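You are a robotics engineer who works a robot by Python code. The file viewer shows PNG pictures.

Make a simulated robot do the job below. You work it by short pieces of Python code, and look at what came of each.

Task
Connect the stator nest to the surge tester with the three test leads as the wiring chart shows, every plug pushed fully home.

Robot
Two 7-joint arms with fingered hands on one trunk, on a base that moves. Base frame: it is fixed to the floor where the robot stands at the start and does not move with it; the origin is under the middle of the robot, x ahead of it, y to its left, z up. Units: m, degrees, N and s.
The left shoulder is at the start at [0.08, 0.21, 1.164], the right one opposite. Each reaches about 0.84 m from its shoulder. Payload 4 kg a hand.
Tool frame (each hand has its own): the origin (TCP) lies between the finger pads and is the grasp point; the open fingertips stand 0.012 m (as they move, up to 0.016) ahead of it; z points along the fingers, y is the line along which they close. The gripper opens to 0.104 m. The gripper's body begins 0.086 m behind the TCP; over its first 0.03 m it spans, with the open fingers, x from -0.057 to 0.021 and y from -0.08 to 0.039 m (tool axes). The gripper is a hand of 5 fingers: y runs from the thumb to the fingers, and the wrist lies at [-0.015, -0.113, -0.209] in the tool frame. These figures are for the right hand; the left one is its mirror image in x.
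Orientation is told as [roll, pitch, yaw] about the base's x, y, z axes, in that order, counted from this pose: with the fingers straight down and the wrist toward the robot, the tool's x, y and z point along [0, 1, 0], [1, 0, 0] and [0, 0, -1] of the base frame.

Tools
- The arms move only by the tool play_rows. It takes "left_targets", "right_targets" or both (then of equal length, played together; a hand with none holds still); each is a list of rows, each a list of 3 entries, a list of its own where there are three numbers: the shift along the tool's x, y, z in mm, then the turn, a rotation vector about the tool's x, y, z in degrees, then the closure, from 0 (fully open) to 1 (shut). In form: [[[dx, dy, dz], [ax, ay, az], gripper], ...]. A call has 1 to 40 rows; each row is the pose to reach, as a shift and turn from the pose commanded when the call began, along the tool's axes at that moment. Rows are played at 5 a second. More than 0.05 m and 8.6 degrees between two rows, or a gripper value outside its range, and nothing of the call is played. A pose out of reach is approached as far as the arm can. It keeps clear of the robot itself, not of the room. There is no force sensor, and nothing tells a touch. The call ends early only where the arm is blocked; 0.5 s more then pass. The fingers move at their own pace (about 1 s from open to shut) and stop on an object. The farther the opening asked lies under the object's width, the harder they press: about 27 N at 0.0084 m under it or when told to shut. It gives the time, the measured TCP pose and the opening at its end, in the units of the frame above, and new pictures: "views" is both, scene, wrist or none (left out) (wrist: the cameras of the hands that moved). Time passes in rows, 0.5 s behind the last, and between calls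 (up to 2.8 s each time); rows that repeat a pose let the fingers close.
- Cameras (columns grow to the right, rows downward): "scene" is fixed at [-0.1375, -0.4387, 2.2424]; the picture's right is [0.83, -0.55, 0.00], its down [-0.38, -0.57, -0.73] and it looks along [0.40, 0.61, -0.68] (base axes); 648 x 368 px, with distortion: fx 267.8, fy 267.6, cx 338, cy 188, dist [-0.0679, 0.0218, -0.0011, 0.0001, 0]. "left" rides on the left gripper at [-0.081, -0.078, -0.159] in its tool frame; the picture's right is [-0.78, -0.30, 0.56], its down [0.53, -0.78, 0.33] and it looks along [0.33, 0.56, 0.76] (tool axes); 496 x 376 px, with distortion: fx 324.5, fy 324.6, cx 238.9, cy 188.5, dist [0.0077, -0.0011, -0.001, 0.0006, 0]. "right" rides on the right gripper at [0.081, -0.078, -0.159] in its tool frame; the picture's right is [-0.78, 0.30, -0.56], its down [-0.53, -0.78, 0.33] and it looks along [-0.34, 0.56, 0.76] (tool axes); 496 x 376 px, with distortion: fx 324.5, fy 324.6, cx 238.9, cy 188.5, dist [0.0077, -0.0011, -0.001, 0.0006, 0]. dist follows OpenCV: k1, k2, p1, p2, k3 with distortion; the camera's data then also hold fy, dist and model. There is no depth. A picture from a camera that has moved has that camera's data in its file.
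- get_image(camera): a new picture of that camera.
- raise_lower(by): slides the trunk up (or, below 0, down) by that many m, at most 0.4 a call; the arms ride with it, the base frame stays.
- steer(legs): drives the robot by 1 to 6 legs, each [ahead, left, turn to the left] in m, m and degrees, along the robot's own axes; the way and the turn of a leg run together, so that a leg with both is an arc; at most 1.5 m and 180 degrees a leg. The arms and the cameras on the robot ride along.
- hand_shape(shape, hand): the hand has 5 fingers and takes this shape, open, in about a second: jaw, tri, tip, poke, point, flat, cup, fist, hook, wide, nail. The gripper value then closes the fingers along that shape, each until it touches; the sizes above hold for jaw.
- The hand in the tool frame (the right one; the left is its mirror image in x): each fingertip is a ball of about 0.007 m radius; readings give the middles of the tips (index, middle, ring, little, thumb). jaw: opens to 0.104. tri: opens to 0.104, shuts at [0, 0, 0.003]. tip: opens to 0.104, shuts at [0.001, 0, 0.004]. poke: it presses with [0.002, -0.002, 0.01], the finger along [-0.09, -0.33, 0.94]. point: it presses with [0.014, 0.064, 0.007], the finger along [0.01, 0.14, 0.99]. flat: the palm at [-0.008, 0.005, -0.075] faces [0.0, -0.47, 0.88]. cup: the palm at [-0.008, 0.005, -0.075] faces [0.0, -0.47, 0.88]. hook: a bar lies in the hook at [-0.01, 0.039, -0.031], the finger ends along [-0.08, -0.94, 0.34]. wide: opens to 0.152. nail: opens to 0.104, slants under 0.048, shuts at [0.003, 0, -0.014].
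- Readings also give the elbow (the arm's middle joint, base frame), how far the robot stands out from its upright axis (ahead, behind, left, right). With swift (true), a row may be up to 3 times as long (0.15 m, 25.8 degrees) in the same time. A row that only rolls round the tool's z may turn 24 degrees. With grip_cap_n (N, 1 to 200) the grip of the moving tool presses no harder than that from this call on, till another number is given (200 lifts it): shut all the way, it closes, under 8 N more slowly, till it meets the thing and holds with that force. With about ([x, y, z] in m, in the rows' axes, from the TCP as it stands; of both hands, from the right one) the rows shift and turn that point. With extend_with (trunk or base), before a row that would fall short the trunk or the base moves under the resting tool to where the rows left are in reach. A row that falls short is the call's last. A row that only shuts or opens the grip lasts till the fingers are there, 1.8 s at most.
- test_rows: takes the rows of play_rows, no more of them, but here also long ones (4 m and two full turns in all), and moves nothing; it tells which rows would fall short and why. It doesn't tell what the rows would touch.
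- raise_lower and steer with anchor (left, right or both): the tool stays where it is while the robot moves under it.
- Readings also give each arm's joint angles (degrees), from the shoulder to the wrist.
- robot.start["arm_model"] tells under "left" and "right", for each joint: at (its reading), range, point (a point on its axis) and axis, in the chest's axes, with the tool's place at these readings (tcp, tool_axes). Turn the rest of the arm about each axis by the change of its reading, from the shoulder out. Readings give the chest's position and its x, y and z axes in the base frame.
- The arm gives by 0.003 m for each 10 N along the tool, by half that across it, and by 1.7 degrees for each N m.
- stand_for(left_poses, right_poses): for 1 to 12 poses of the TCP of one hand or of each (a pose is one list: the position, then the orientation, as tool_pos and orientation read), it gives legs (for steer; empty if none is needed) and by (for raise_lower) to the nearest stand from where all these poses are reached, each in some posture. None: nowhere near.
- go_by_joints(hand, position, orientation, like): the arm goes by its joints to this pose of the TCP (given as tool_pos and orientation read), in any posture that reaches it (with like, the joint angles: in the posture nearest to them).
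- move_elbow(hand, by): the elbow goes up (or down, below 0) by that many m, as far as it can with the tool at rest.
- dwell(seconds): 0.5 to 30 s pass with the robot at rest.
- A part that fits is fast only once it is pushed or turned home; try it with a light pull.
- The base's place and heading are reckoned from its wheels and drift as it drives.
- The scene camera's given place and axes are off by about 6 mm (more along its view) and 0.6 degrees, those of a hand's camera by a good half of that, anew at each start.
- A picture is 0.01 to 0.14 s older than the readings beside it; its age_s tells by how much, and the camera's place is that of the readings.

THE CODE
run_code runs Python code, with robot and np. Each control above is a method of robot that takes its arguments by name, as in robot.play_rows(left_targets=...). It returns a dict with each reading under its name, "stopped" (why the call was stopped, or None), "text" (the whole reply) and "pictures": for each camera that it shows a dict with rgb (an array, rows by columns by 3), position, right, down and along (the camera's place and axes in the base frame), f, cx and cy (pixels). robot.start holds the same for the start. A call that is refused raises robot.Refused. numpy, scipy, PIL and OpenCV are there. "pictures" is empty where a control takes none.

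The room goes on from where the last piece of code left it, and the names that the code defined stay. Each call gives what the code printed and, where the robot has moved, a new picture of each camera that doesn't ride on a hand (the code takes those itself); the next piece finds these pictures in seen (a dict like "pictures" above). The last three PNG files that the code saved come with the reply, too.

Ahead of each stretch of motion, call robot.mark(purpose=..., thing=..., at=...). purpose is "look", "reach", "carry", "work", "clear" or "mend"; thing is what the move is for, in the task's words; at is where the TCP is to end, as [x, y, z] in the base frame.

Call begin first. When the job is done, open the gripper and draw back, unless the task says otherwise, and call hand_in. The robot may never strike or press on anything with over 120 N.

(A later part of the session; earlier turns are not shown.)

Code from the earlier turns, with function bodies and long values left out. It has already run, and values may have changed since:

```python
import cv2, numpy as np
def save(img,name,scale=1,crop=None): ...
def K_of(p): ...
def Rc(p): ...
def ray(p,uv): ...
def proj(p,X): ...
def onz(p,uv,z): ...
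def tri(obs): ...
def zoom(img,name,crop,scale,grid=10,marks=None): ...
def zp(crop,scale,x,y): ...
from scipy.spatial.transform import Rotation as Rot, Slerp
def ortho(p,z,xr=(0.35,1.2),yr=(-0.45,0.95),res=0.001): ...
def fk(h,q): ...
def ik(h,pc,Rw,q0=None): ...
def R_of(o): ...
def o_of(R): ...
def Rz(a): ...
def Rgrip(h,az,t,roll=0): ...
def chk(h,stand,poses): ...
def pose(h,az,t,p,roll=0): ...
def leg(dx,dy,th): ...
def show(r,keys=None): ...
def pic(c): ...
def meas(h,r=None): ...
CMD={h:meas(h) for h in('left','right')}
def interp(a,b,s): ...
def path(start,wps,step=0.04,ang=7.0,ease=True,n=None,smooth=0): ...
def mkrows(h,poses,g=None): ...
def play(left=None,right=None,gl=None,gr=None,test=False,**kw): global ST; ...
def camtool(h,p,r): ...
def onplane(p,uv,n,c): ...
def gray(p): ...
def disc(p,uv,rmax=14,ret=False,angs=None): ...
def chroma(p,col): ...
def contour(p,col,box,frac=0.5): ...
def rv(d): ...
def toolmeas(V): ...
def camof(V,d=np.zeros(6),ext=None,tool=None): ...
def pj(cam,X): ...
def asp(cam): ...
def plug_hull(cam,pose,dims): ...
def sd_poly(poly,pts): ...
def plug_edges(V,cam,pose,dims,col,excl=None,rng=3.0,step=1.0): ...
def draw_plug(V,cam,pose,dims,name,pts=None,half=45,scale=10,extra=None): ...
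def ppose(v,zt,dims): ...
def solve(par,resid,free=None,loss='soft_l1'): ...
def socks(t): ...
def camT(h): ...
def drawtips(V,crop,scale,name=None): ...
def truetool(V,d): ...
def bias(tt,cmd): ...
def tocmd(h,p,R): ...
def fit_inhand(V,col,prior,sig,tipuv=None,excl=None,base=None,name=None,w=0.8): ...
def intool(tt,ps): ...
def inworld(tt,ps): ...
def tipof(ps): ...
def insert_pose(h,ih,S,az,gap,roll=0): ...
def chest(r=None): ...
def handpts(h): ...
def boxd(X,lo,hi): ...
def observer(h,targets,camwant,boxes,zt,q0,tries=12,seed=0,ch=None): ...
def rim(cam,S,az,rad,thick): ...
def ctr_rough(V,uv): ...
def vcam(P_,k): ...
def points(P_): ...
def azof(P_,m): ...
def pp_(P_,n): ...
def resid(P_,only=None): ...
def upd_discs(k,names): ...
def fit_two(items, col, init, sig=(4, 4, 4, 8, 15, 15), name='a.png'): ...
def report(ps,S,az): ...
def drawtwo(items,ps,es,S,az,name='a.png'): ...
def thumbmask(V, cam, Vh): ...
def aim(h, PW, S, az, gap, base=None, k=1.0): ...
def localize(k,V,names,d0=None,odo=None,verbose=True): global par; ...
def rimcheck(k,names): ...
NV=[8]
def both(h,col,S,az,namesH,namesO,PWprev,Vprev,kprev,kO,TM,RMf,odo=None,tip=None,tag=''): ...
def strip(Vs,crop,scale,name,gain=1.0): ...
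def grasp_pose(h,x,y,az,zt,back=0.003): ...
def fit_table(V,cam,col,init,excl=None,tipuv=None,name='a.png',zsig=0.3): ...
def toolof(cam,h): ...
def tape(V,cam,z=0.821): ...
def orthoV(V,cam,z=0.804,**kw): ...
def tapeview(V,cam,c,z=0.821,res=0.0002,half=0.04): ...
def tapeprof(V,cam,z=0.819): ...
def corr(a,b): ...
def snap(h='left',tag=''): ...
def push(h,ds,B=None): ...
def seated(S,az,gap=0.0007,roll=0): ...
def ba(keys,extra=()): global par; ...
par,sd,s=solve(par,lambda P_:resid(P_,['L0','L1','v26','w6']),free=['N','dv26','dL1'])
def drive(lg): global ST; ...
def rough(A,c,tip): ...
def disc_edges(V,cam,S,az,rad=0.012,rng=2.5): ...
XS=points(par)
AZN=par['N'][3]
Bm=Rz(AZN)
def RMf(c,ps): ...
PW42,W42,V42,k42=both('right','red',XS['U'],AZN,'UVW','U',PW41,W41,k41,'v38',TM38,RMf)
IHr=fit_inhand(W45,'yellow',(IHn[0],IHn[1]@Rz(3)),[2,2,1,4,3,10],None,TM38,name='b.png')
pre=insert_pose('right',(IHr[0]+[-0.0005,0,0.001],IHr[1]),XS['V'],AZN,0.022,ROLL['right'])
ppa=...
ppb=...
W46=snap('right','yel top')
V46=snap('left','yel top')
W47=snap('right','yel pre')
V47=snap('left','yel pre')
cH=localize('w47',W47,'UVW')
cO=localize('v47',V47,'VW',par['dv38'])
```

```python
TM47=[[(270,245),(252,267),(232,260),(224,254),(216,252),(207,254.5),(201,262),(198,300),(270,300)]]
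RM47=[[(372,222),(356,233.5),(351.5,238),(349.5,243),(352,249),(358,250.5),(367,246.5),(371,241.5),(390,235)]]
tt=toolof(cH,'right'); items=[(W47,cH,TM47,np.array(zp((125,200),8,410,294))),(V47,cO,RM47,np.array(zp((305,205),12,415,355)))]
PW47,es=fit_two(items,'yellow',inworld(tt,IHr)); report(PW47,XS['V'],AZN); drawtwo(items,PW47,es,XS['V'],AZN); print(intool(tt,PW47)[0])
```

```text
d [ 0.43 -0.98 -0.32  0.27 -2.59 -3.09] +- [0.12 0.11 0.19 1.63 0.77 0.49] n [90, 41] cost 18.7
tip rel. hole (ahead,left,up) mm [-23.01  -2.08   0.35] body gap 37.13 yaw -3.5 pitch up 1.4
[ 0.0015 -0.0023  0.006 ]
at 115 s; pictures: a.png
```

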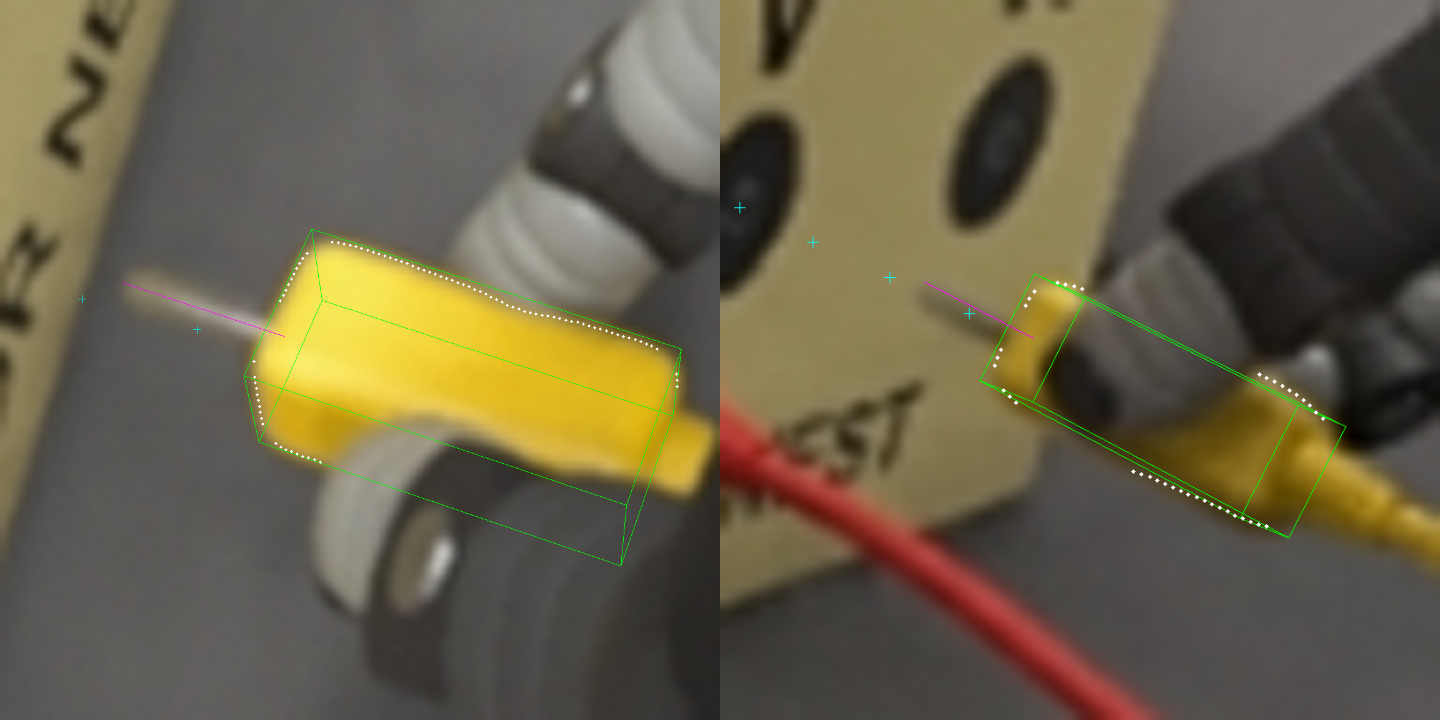

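```python
robot.mark(purpose='work',thing='push yellow plug into nest socket V',at=[0.828,0.459,0.863])
tgt=aim('right',PW47,XS['V']+[0,0,0.0005],AZN,0.002,k=0.8)
r=play(right=path(CMD['right'],[tgt],step=0.008,ang=2),gr=1.0)
ref47=pj(cO,PW47[0])[0]
def RMf(c,ps): return [(np.array(RM47[0])+pj(c,ps[0])[0]-ref47).tolist()]
NV[0]=48
PW48,W48,V48,k48=both('right','yellow',XS['V'],AZN,'UVW','V',PW47,W47,'w47','v47',TM47,RMf)
```

```text
right pos [0.8125 0.456  0.863 ] err mm [-1.1 -2.1 -0. ] deg [-0.22  0.16 -0.01] gap 0.0065 
  q [20.2, 52.3, -47.8, 66.6, 8.4, -86.0, 128.5] elbow [0.4353, 0.3186, 0.9715] tips [0.0011, 0.0086, 0.0044] [0.0023, -0.0142, 0.0032]
v48 [ 0.72 -0.42  0.21  0.   -0.04 -0.04] {'U': 25, 'V': 40, 'W': 42}
w48 [ 0.16  0.09  0.12 -0.01 -0.01  0.01] {'V': 41}
d [-0.45  0.1  -0.2   6.49  1.47  0.66] +- [0.11 0.11 0.18 1.84 0.95 0.68] n [90, 31] cost 8.9
tip rel. hole (ahead,left,up) mm [-2.    0.13  0.05] body gap 16.15 yaw 0.3 pitch up -1.1
in hand [ 1.0456 -2.4042  5.9318] tip [25.2251 -1.9355 22.9339]
at 116 s; pictures: scene, a.png
```

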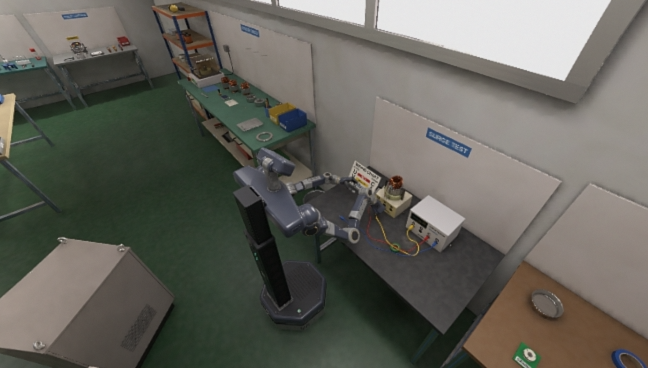

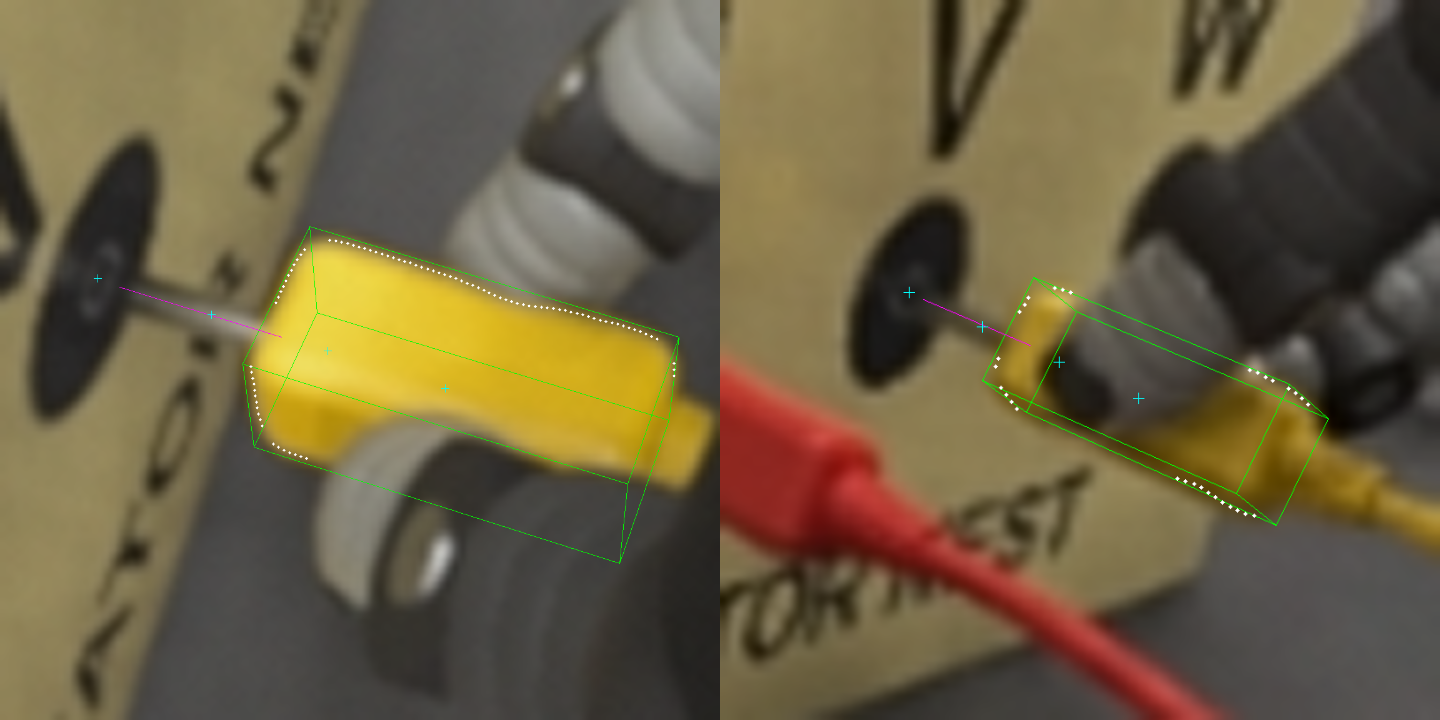

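```python
r=push('right',[(1.5,-0.1,0.3),(3.8,-0.1,0.3),(6.2,-0.1,0.2),(8.5,-0.1,0.1)])
PW49,W49,V49,k49=both('right','yellow',XS['V'],AZN,'UVW','V',PW48,W48,k48,'v47',TM47,RMf)
```

```text
right pos [0.8195 0.458  0.8643] err mm [-2.5 -1.1  1.2] deg [-0.22  0.16 -0.01] gap 0.0055 
  q [19.1, 53.5, -47.2, 64.2, 8.7, -85.0, 128.3] elbow [0.4439, 0.3207, 0.9777] tips [0.0018, 0.0072, 0.0039] [-0.0005, -0.0133, 0.0033]
v49 [ 0.96 -0.32  0.4  -0.01 -0.05 -0.04] {'U': 26, 'V': 39, 'W': 42}
w49 [ 0.23  0.12  0.04 -0.   -0.01  0.02] {'V': 42}
d [-2.39 -1.18 -0.36 -3.91  1.28 -1.1 ] +- [0.16 0.21 0.33 1.71 1.77 1.04] n [69, 27] cost 19.4
tip rel. hole (ahead,left,up) mm [ 3.4  -0.03 -1.18] body gap 10.74 yaw -0.1 pitch up -2.7
in hand [-1.1932 -1.3075  4.9337] tip [22.5681 -0.3155 22.4937]
at 118 s; pictures: scene, a.png
```

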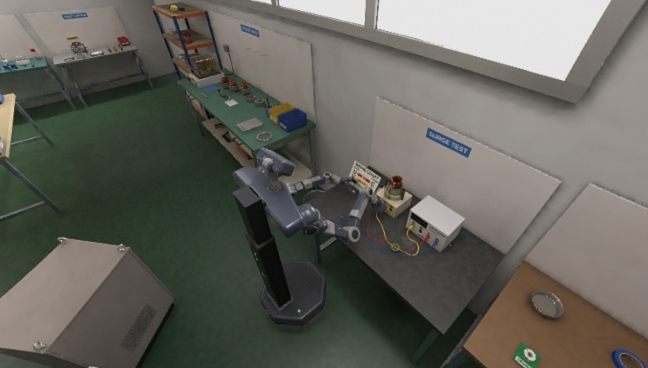

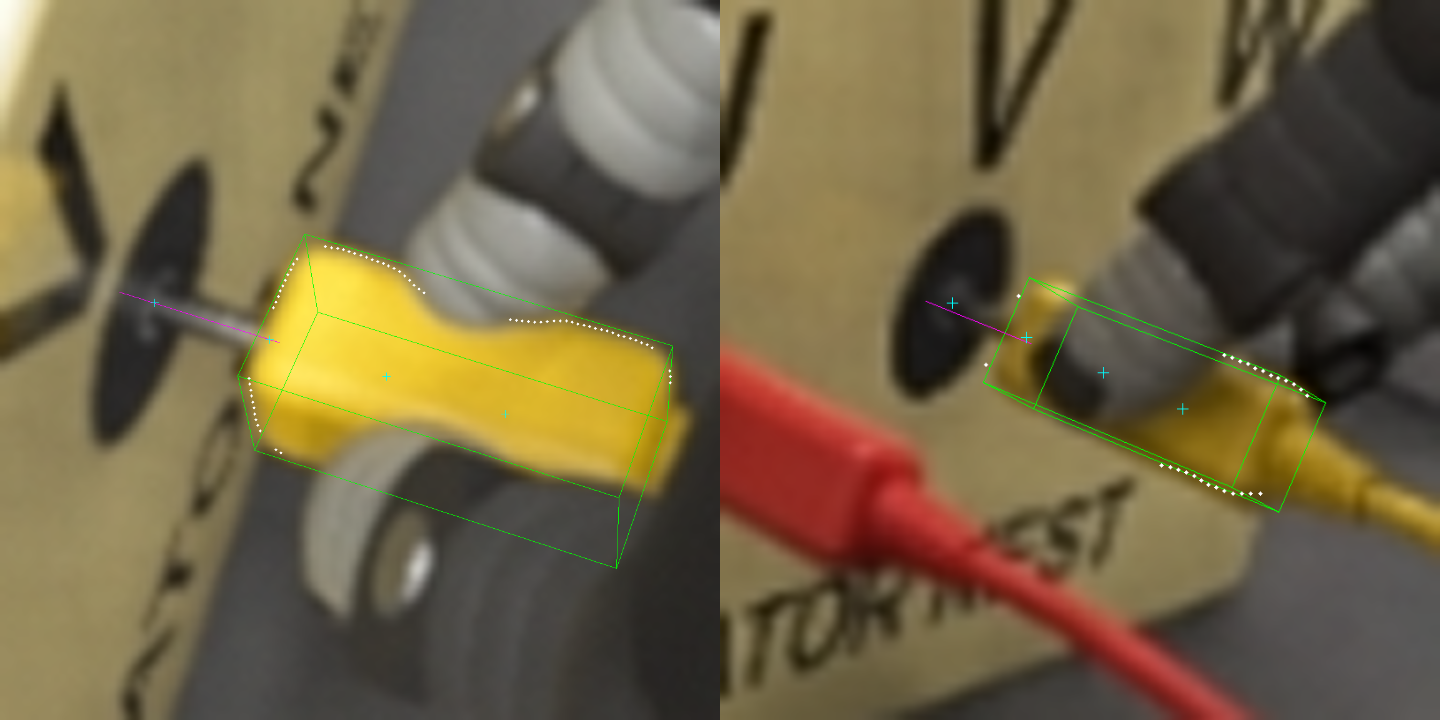

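```python
r=push('right',[(2,0,-0.8),(4.5,0,-1),(7,0,-1),(9.5,0,-1),(12,0,-1),(14,0,-1),(16,0,-1)])
TM47b=TM47+[[(216,226),(244,226),(244,246),(228,247),(218,240)]]
PW50,W50,V50,k50=both('right','yellow',XS['V'],AZN,'UVW','V',PW49,W49,k49,'v47',TM47b,RMf)
strip([W50],(165,200,275,280),10,'b.png',1.1)
```

```text
right pos [0.8298 0.4575 0.8644] err mm [-8.1 -3.7  2.3] deg [-0.16  0.45 -0.21] gap 0.0047 
  q [17.9, 55.8, -47.5, 59.5, 10.3, -83.1, 128.3] elbow [0.4495, 0.3261, 0.9848] tips [0.0015, 0.0059, 0.0041] [-0.0043, -0.0117, 0.0016]
v50 [ 0.72 -0.16 -0.23  0.   -0.03 -0.04] {'U': 18, 'V': 40, 'W': 42}
w50 [ 0.22 -0.02  0.39 -0.02 -0.01  0.01] {'V': 36}
d [-4.74 -0.93 -1.88  4.02  0.47  5.99] +- [0.16 0.32 0.52 2.5  2.84 1.78] n [39, 22] cost 2.5
tip rel. hole (ahead,left,up) mm [ 8.47  0.89 -1.45] body gap 5.63 yaw 5.3 pitch up -0.8
in hand [-6.1617 -0.5929  3.6386] tip [17.5307 -2.6965 21.1937]
at 120 s; pictures: scene, a.png, b.png
```

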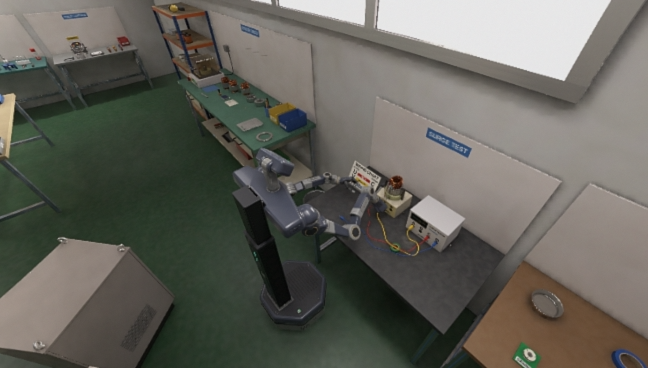

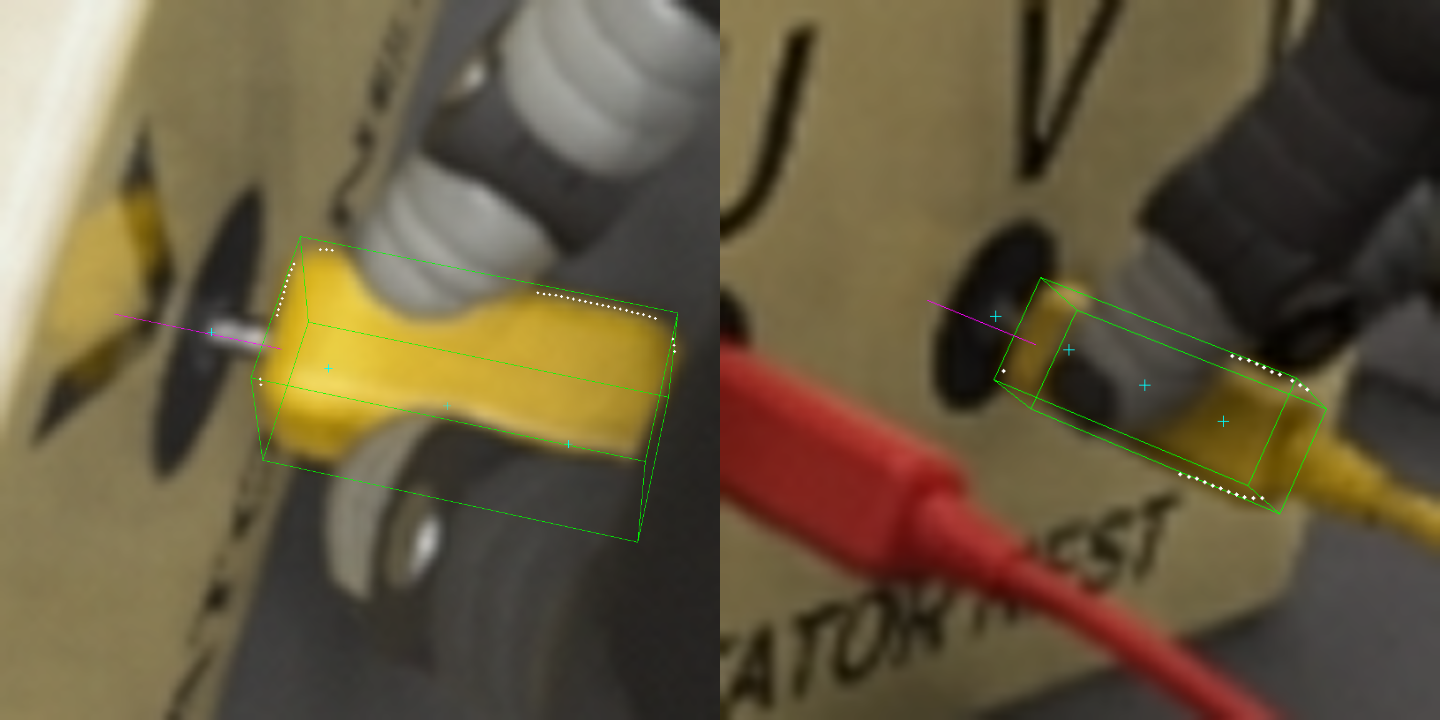

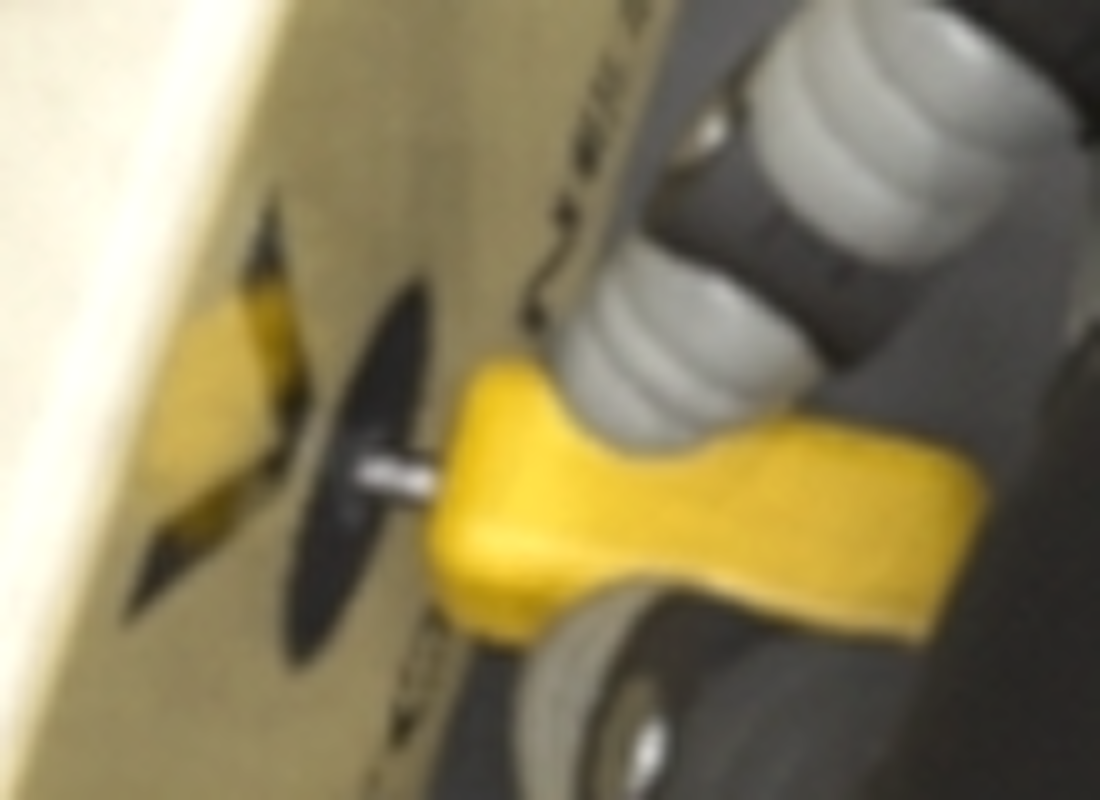

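```python
r=push('right',[(0,1.3,0),(0.5,2.6,0),(2,2.6,0),(3.5,2.6,0)])
PW51,W51,V51,k51=both('right','yellow',XS['V'],AZN,'UVW','V',PW50,W50,k50,'v47',TM47b,RMf)
strip([W51],(165,200,275,280),10,'b.png',1.1)
```

```text
right pos [0.8322 0.4593 0.8637] err mm [-8.8 -4.9  1.6] deg [-0.06  0.47 -0.71] gap 0.0046 
  q [17.2, 56.3, -47.2, 58.3, 10.2, -82.9, 128.6] elbow [0.4506, 0.3266, 0.9883] tips [0.0015, 0.0059, 0.0041] [-0.0071, -0.0113, 0.0008]
v51 [-0.3  -1.12  0.6  -0.03 -0.05  0.06] {'U': 18, 'V': 39, 'W': 39}
w51 [ 0.24  0.08  0.09 -0.   -0.    0.02] {'V': 35}
d [-1.79  0.01  0.26  1.95 -0.97  0.63] +- [0.15 0.28 0.29 2.8  1.45 1.66] n [40, 20] cost 1.8
tip rel. hole (ahead,left,up) mm [ 8.61  0.99 -0.35] body gap 5.49 yaw 5.0 pitch up 0.3
in hand [-7.44   -0.451   2.3688] tip [16.5503 -2.8188 19.4802]
at 121 s; pictures: scene, a.png, b.png
```

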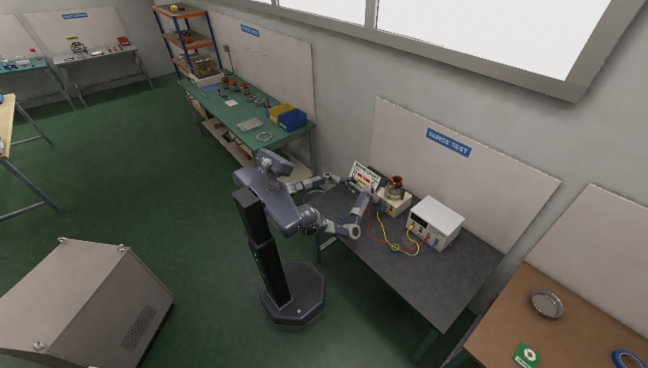

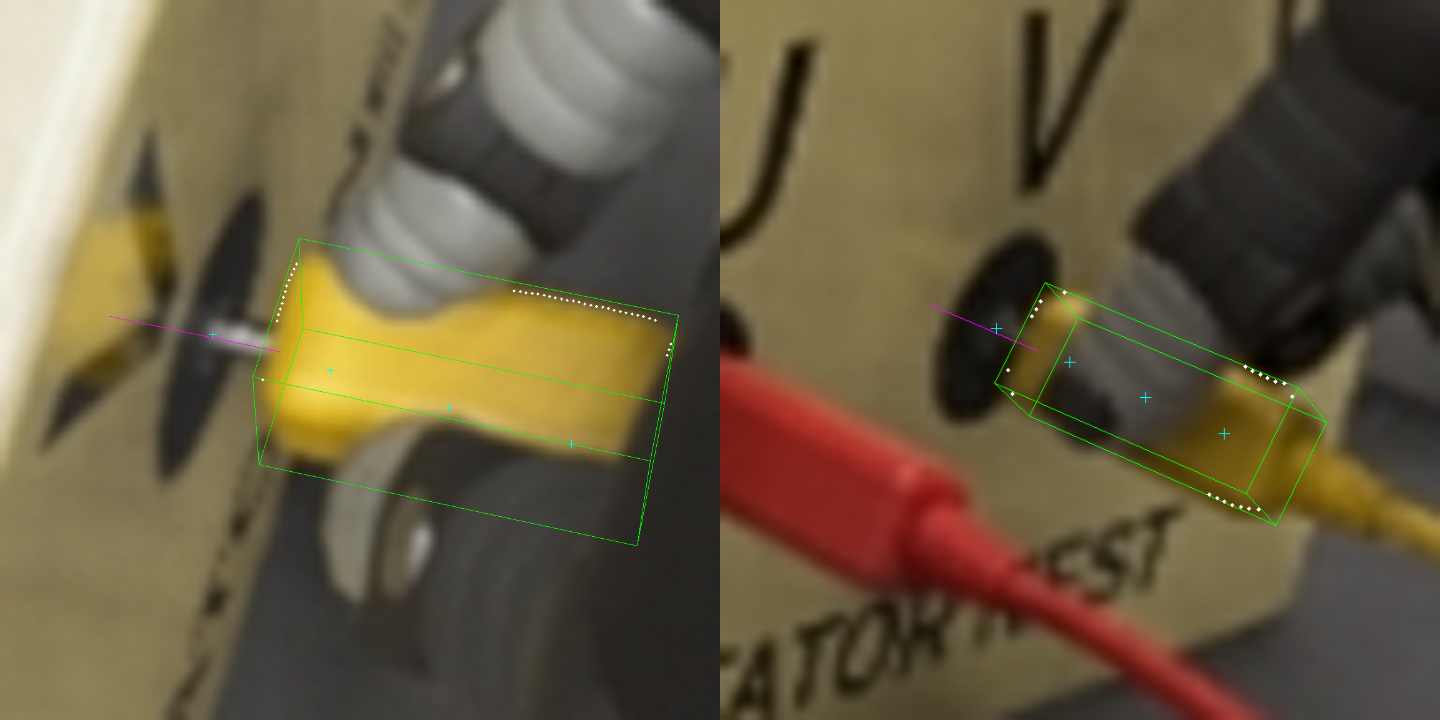

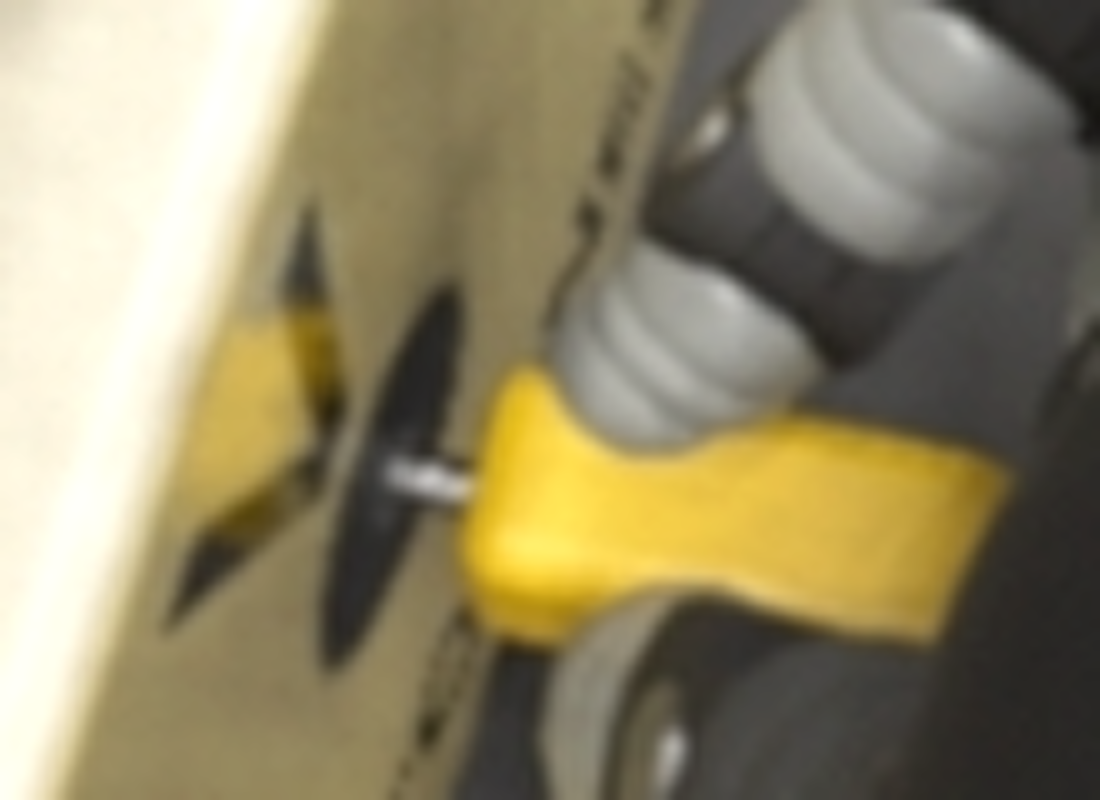

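```python
robot.mark(purpose='mend',thing='grip yellow plug afresh in nest socket V',at=[0.82,0.458,0.862])
c=CMD['right']; f=lambda d:(c[0]+Bm@np.array(d)/1000,c[1])
r=play(right=[f((-4,-1,0)),f((-7.5,-1.8,0)),f((-7.5,-1.8,0)),f((-7.5,-1.8,0)),f((-7.5,-1.8,0))],gr=[1,1,0.66,0.66,0.66])
W52=snap('right','yel open'); V52=snap('left','yel open')
cH=localize('w52',W52,'UVW'); cO=localize('v52',V52,'V',par['dv47'])
zoom(W52['rgb'],'b.png',(165,185,285,310),8); zoom(V52['rgb'],'c.png',(300,195,390,265),12)
```

```text
right pos [0.8328 0.4596 0.8626] err mm [-1.  -1.9  0.5] deg [-0.07 -0.19 -0.06] gap 0.0348 
  q [17.9, 55.3, -47.4, 60.1, 9.6, -82.6, 128.6] elbow [0.4496, 0.3254, 0.9831] tips [0.0001, 0.0259, 0.0042] [-0.0011, -0.0266, 0.0033]
w52 [ 0.4  -0.66 -0.04  0.   -0.04 -0.03] {'U': 20, 'V': 39, 'W': 41}
v52 [-0.62 -0.28 -0.44  0.02  0.01 -0.04] {'V': 17}
at 123 s; pictures: scene, b.png, c.png
```

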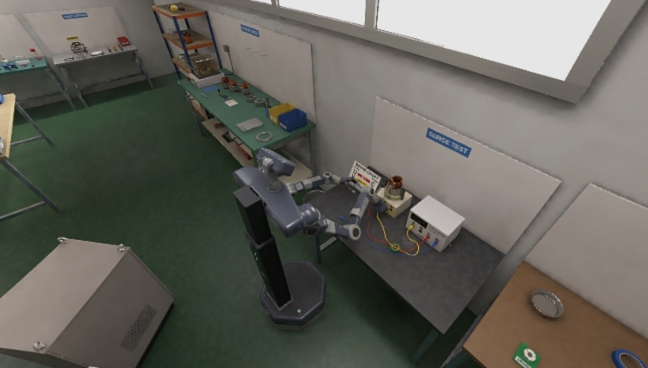

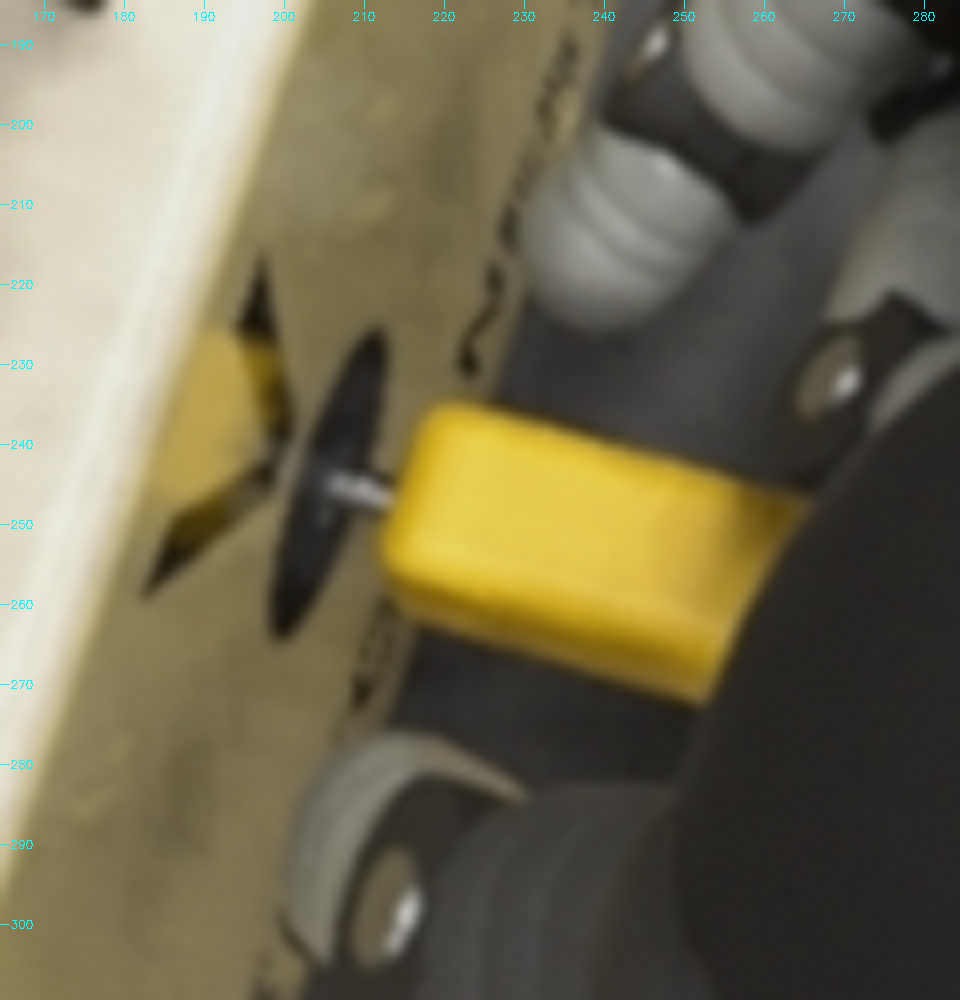

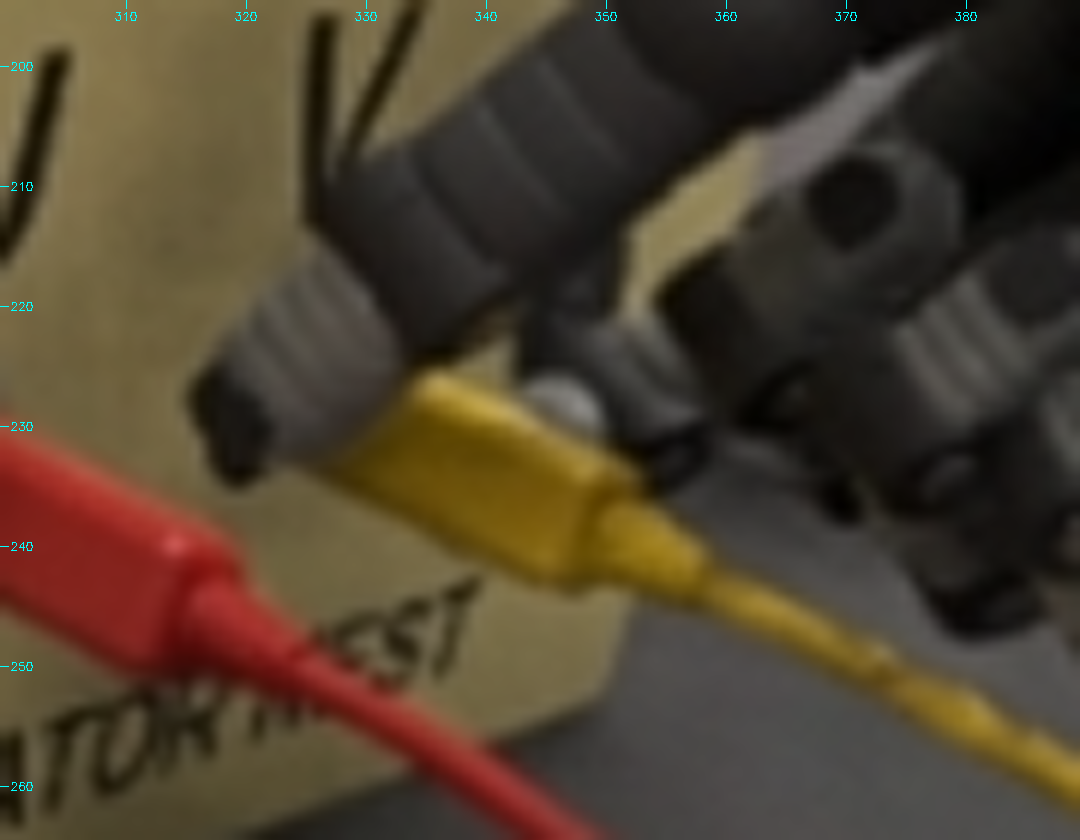

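```python
import inspect
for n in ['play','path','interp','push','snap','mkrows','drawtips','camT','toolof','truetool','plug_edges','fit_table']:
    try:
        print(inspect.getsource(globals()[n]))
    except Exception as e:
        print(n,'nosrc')
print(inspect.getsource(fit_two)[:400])
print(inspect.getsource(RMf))
save(np.hstack([cv2.resize(W52['rgb'],None,fx=1.6,fy=1.6,interpolation=cv2.INTER_CUBIC),cv2.resize(V52['rgb'],None,fx=1.6,fy=1.6,interpolation=cv2.INTER_CUBIC)]),'a.png')
print(W52.keys())
```

```text
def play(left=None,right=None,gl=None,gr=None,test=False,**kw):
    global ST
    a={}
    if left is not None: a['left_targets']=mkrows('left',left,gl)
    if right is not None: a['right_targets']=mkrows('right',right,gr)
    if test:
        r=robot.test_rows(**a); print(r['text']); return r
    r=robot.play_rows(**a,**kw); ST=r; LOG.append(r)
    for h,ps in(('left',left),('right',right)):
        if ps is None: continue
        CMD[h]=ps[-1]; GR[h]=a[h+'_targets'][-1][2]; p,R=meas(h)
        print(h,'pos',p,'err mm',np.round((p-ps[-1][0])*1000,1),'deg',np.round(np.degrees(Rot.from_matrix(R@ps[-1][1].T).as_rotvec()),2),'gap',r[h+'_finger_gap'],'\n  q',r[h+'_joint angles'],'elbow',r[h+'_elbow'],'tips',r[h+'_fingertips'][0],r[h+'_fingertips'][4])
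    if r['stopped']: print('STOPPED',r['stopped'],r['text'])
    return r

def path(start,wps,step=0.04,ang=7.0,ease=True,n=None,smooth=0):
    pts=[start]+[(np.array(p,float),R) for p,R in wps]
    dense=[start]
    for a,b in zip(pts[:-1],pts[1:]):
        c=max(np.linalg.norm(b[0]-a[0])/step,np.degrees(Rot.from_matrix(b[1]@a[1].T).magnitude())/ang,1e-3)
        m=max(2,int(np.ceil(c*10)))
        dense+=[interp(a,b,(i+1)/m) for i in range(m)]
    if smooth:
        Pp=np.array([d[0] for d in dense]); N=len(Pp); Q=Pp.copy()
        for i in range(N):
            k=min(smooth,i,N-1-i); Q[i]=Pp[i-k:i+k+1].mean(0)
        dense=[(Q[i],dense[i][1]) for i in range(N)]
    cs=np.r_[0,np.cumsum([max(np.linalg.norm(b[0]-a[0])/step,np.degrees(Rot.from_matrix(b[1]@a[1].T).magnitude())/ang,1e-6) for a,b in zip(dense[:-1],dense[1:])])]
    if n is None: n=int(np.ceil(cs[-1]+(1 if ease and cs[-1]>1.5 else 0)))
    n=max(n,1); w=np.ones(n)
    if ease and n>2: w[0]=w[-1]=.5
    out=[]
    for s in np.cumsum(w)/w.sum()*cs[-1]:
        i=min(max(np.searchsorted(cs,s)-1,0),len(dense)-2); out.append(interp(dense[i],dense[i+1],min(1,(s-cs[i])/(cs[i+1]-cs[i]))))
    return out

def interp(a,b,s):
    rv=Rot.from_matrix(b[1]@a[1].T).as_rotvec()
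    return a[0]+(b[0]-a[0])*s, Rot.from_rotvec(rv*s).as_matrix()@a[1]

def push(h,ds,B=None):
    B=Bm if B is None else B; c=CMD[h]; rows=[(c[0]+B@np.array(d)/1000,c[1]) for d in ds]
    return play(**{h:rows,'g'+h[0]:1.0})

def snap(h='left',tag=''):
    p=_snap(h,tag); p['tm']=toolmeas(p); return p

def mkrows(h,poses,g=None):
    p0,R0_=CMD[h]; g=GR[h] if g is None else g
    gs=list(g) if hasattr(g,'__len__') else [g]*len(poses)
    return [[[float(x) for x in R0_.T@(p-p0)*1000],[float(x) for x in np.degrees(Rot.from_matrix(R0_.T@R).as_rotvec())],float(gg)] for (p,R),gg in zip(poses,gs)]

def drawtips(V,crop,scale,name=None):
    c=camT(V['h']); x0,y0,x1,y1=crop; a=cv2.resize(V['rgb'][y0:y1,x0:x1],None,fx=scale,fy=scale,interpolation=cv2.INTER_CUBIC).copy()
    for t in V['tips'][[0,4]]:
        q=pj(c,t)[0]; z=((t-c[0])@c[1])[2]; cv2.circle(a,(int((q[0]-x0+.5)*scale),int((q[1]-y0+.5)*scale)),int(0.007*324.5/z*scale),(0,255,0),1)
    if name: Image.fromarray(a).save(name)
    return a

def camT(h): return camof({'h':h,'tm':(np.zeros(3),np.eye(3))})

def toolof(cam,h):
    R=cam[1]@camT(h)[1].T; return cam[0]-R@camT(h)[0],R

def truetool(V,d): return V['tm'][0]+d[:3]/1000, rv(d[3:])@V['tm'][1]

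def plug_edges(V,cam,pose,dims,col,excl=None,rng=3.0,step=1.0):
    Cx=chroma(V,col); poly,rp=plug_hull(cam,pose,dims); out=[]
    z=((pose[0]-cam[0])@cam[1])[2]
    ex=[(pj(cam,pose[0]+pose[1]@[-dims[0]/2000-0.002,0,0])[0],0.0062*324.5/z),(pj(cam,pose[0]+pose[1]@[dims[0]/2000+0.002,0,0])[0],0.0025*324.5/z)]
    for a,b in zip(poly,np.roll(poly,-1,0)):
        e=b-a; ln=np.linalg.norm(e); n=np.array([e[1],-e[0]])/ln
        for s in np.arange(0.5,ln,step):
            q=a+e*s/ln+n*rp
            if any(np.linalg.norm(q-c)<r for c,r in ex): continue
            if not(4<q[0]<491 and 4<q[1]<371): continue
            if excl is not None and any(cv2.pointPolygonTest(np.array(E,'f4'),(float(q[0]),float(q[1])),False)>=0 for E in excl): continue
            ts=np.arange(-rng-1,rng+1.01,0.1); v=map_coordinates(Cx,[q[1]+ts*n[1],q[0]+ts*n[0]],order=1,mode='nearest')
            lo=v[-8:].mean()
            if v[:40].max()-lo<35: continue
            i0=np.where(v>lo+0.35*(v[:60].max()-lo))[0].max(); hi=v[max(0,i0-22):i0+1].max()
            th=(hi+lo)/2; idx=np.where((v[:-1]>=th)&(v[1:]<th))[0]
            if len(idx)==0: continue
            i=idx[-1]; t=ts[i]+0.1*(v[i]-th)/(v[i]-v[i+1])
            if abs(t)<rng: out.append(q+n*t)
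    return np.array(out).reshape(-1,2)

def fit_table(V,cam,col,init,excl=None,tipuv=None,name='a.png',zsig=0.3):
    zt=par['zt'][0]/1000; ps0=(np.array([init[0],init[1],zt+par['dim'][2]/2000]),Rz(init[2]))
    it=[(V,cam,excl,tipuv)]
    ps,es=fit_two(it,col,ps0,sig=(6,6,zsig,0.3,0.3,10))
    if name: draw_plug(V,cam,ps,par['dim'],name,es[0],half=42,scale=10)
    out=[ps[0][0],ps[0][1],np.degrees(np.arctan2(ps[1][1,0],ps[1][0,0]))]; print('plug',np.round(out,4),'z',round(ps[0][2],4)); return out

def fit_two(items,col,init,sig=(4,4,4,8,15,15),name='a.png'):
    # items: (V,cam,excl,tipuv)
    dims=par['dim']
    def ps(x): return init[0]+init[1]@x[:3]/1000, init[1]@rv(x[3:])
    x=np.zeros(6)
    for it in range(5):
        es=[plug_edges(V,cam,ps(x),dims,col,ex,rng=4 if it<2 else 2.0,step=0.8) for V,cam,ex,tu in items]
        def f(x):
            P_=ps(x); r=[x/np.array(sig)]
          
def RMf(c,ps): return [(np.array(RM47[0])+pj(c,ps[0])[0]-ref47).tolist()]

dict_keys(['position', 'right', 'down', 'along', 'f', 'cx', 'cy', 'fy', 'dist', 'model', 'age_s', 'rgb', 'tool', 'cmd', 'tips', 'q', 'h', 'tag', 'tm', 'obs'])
at 123 s; pictures: a.png
```

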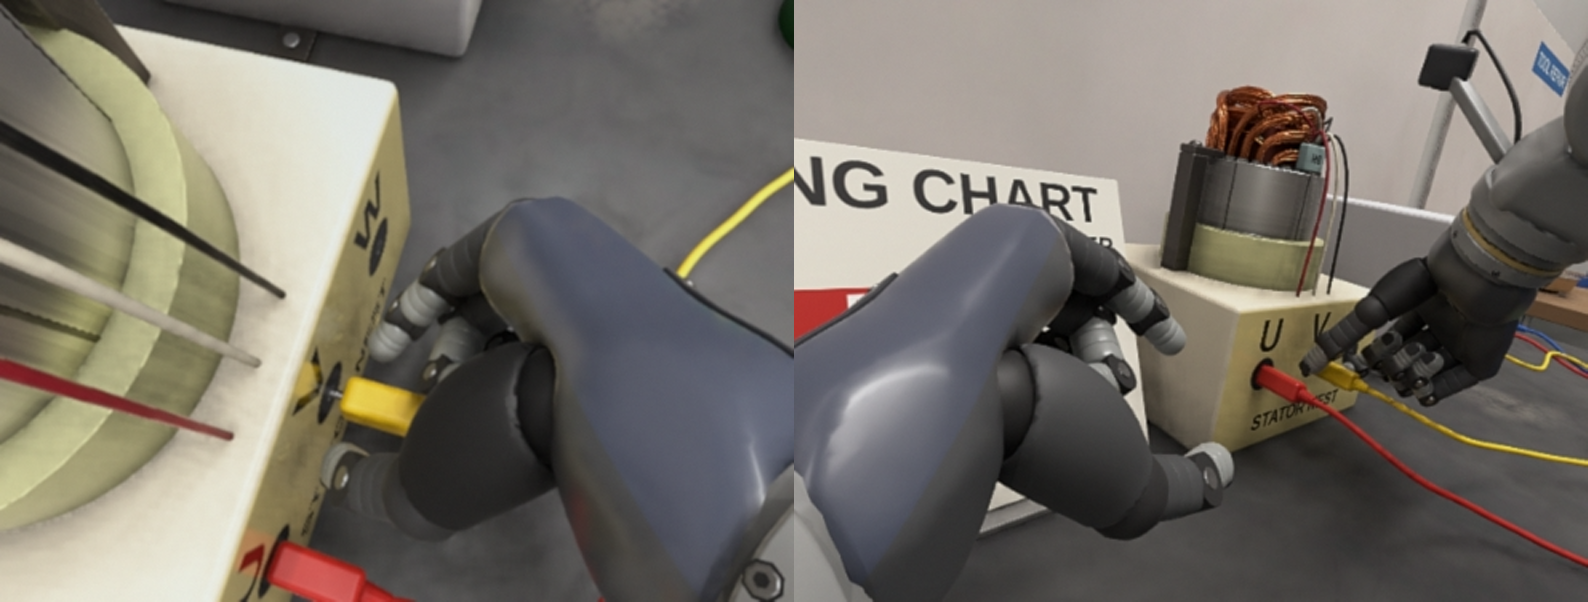

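```python
NV[0]=53
cH=vcam(par,'w52')
cO=camof(V52,par['dv47'],par['ext'])
print(cO[0], vcam(par,'v47')[0])
zoom(W52['rgb'],'b.png',(170,180,290,320),7)
zoom(V52['rgb'],'c.png',(280,190,400,280),8)
print(TM47, TM47b, RM47)
init=seated(XS['V'],AZN,gap=0.0055,roll=0)
TM52=[[(250,225),(275,215),(300,300),(245,300),(250,270),(256,250)]]
items=[(W52,cH,TM52,None)]
PW52,es=fit_two(items,'yellow',init,sig=(4,0.6,0.6,30,4,4)); report(PW52,XS['V'],AZN)
draw_plug(W52,cH,PW52,par['dim'],'a.png',es[0],half=42,scale=10)
print('roll', np.degrees(Rot.from_matrix(Rz(AZN).T@PW52[1]).as_rotvec()))
tt=toolof(cH,'right'); 
for i in (0,4): print('tip',i,np.round(Bm.T@(tt[0]+tt[1]@W52['tips'][i]-XS['V'])*1000,1))
print('tcp',np.round(Bm.T@(tt[0]-XS['V'])*1000,1))
print('PW51 roll', np.degrees(Rot.from_matrix(Rz(AZN).T@PW51[1]).as_rotvec()))
print('PW49 roll', np.degrees(Rot.from_matrix(Rz(AZN).T@PW49[1]).as_rotvec()))
print('PW42 roll', np.degrees(Rot.from_matrix(Rz(AZN).T@PW42[1]).as_rotvec()))
print('tool y axis in Bm', Bm.T@tt[1][:,1])
```

```text
[0.6144 0.7803 0.9898] [0.6143 0.7792 0.9895]
[[(270, 245), (252, 267), (232, 260), (224, 254), (216, 252), (207, 254.5), (201, 262), (198, 300), (270, 300)]] [[(270, 245), (252, 267), (232, 260), (224, 254), (216, 252), (207, 254.5), (201, 262), (198, 300), (270, 300)], [(216, 226), (244, 226), (244, 246), (228, 247), (218, 240)]] [[(372, 222), (356, 233.5), (351.5, 238), (349.5, 243), (352, 249), (358, 250.5), (367, 246.5), (371, 241.5), (390, 235)]]
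d [-0.66 -0.64 -0.01 18.04  6.22 -0.06] +- [0.19 0.05 0.6  1.01 3.34 0.77] n [106] cost 3.6
tip rel. hole (ahead,left,up) mm [ 7.83 -0.17 -2.66] body gap 6.25 yaw 0.9 pitch up -6.1
roll [18.0373  6.2232 -0.0609]
tip 0 [-11.8 -25.7 -10.1]
tip 4 [-14.2  23.2   8.9]
tcp [-14.7  -2.8   2.5]
PW51 roll [29.0657  1.0068  5.0076]
PW49 roll [22.7612  2.6865 -0.625 ]
PW42 roll [15.4018 -1.3195  1.2463]
tool y axis in Bm [ 0.0168 -0.9325 -0.3607]
at 123 s; pictures: b.png, c.png, a.png
```

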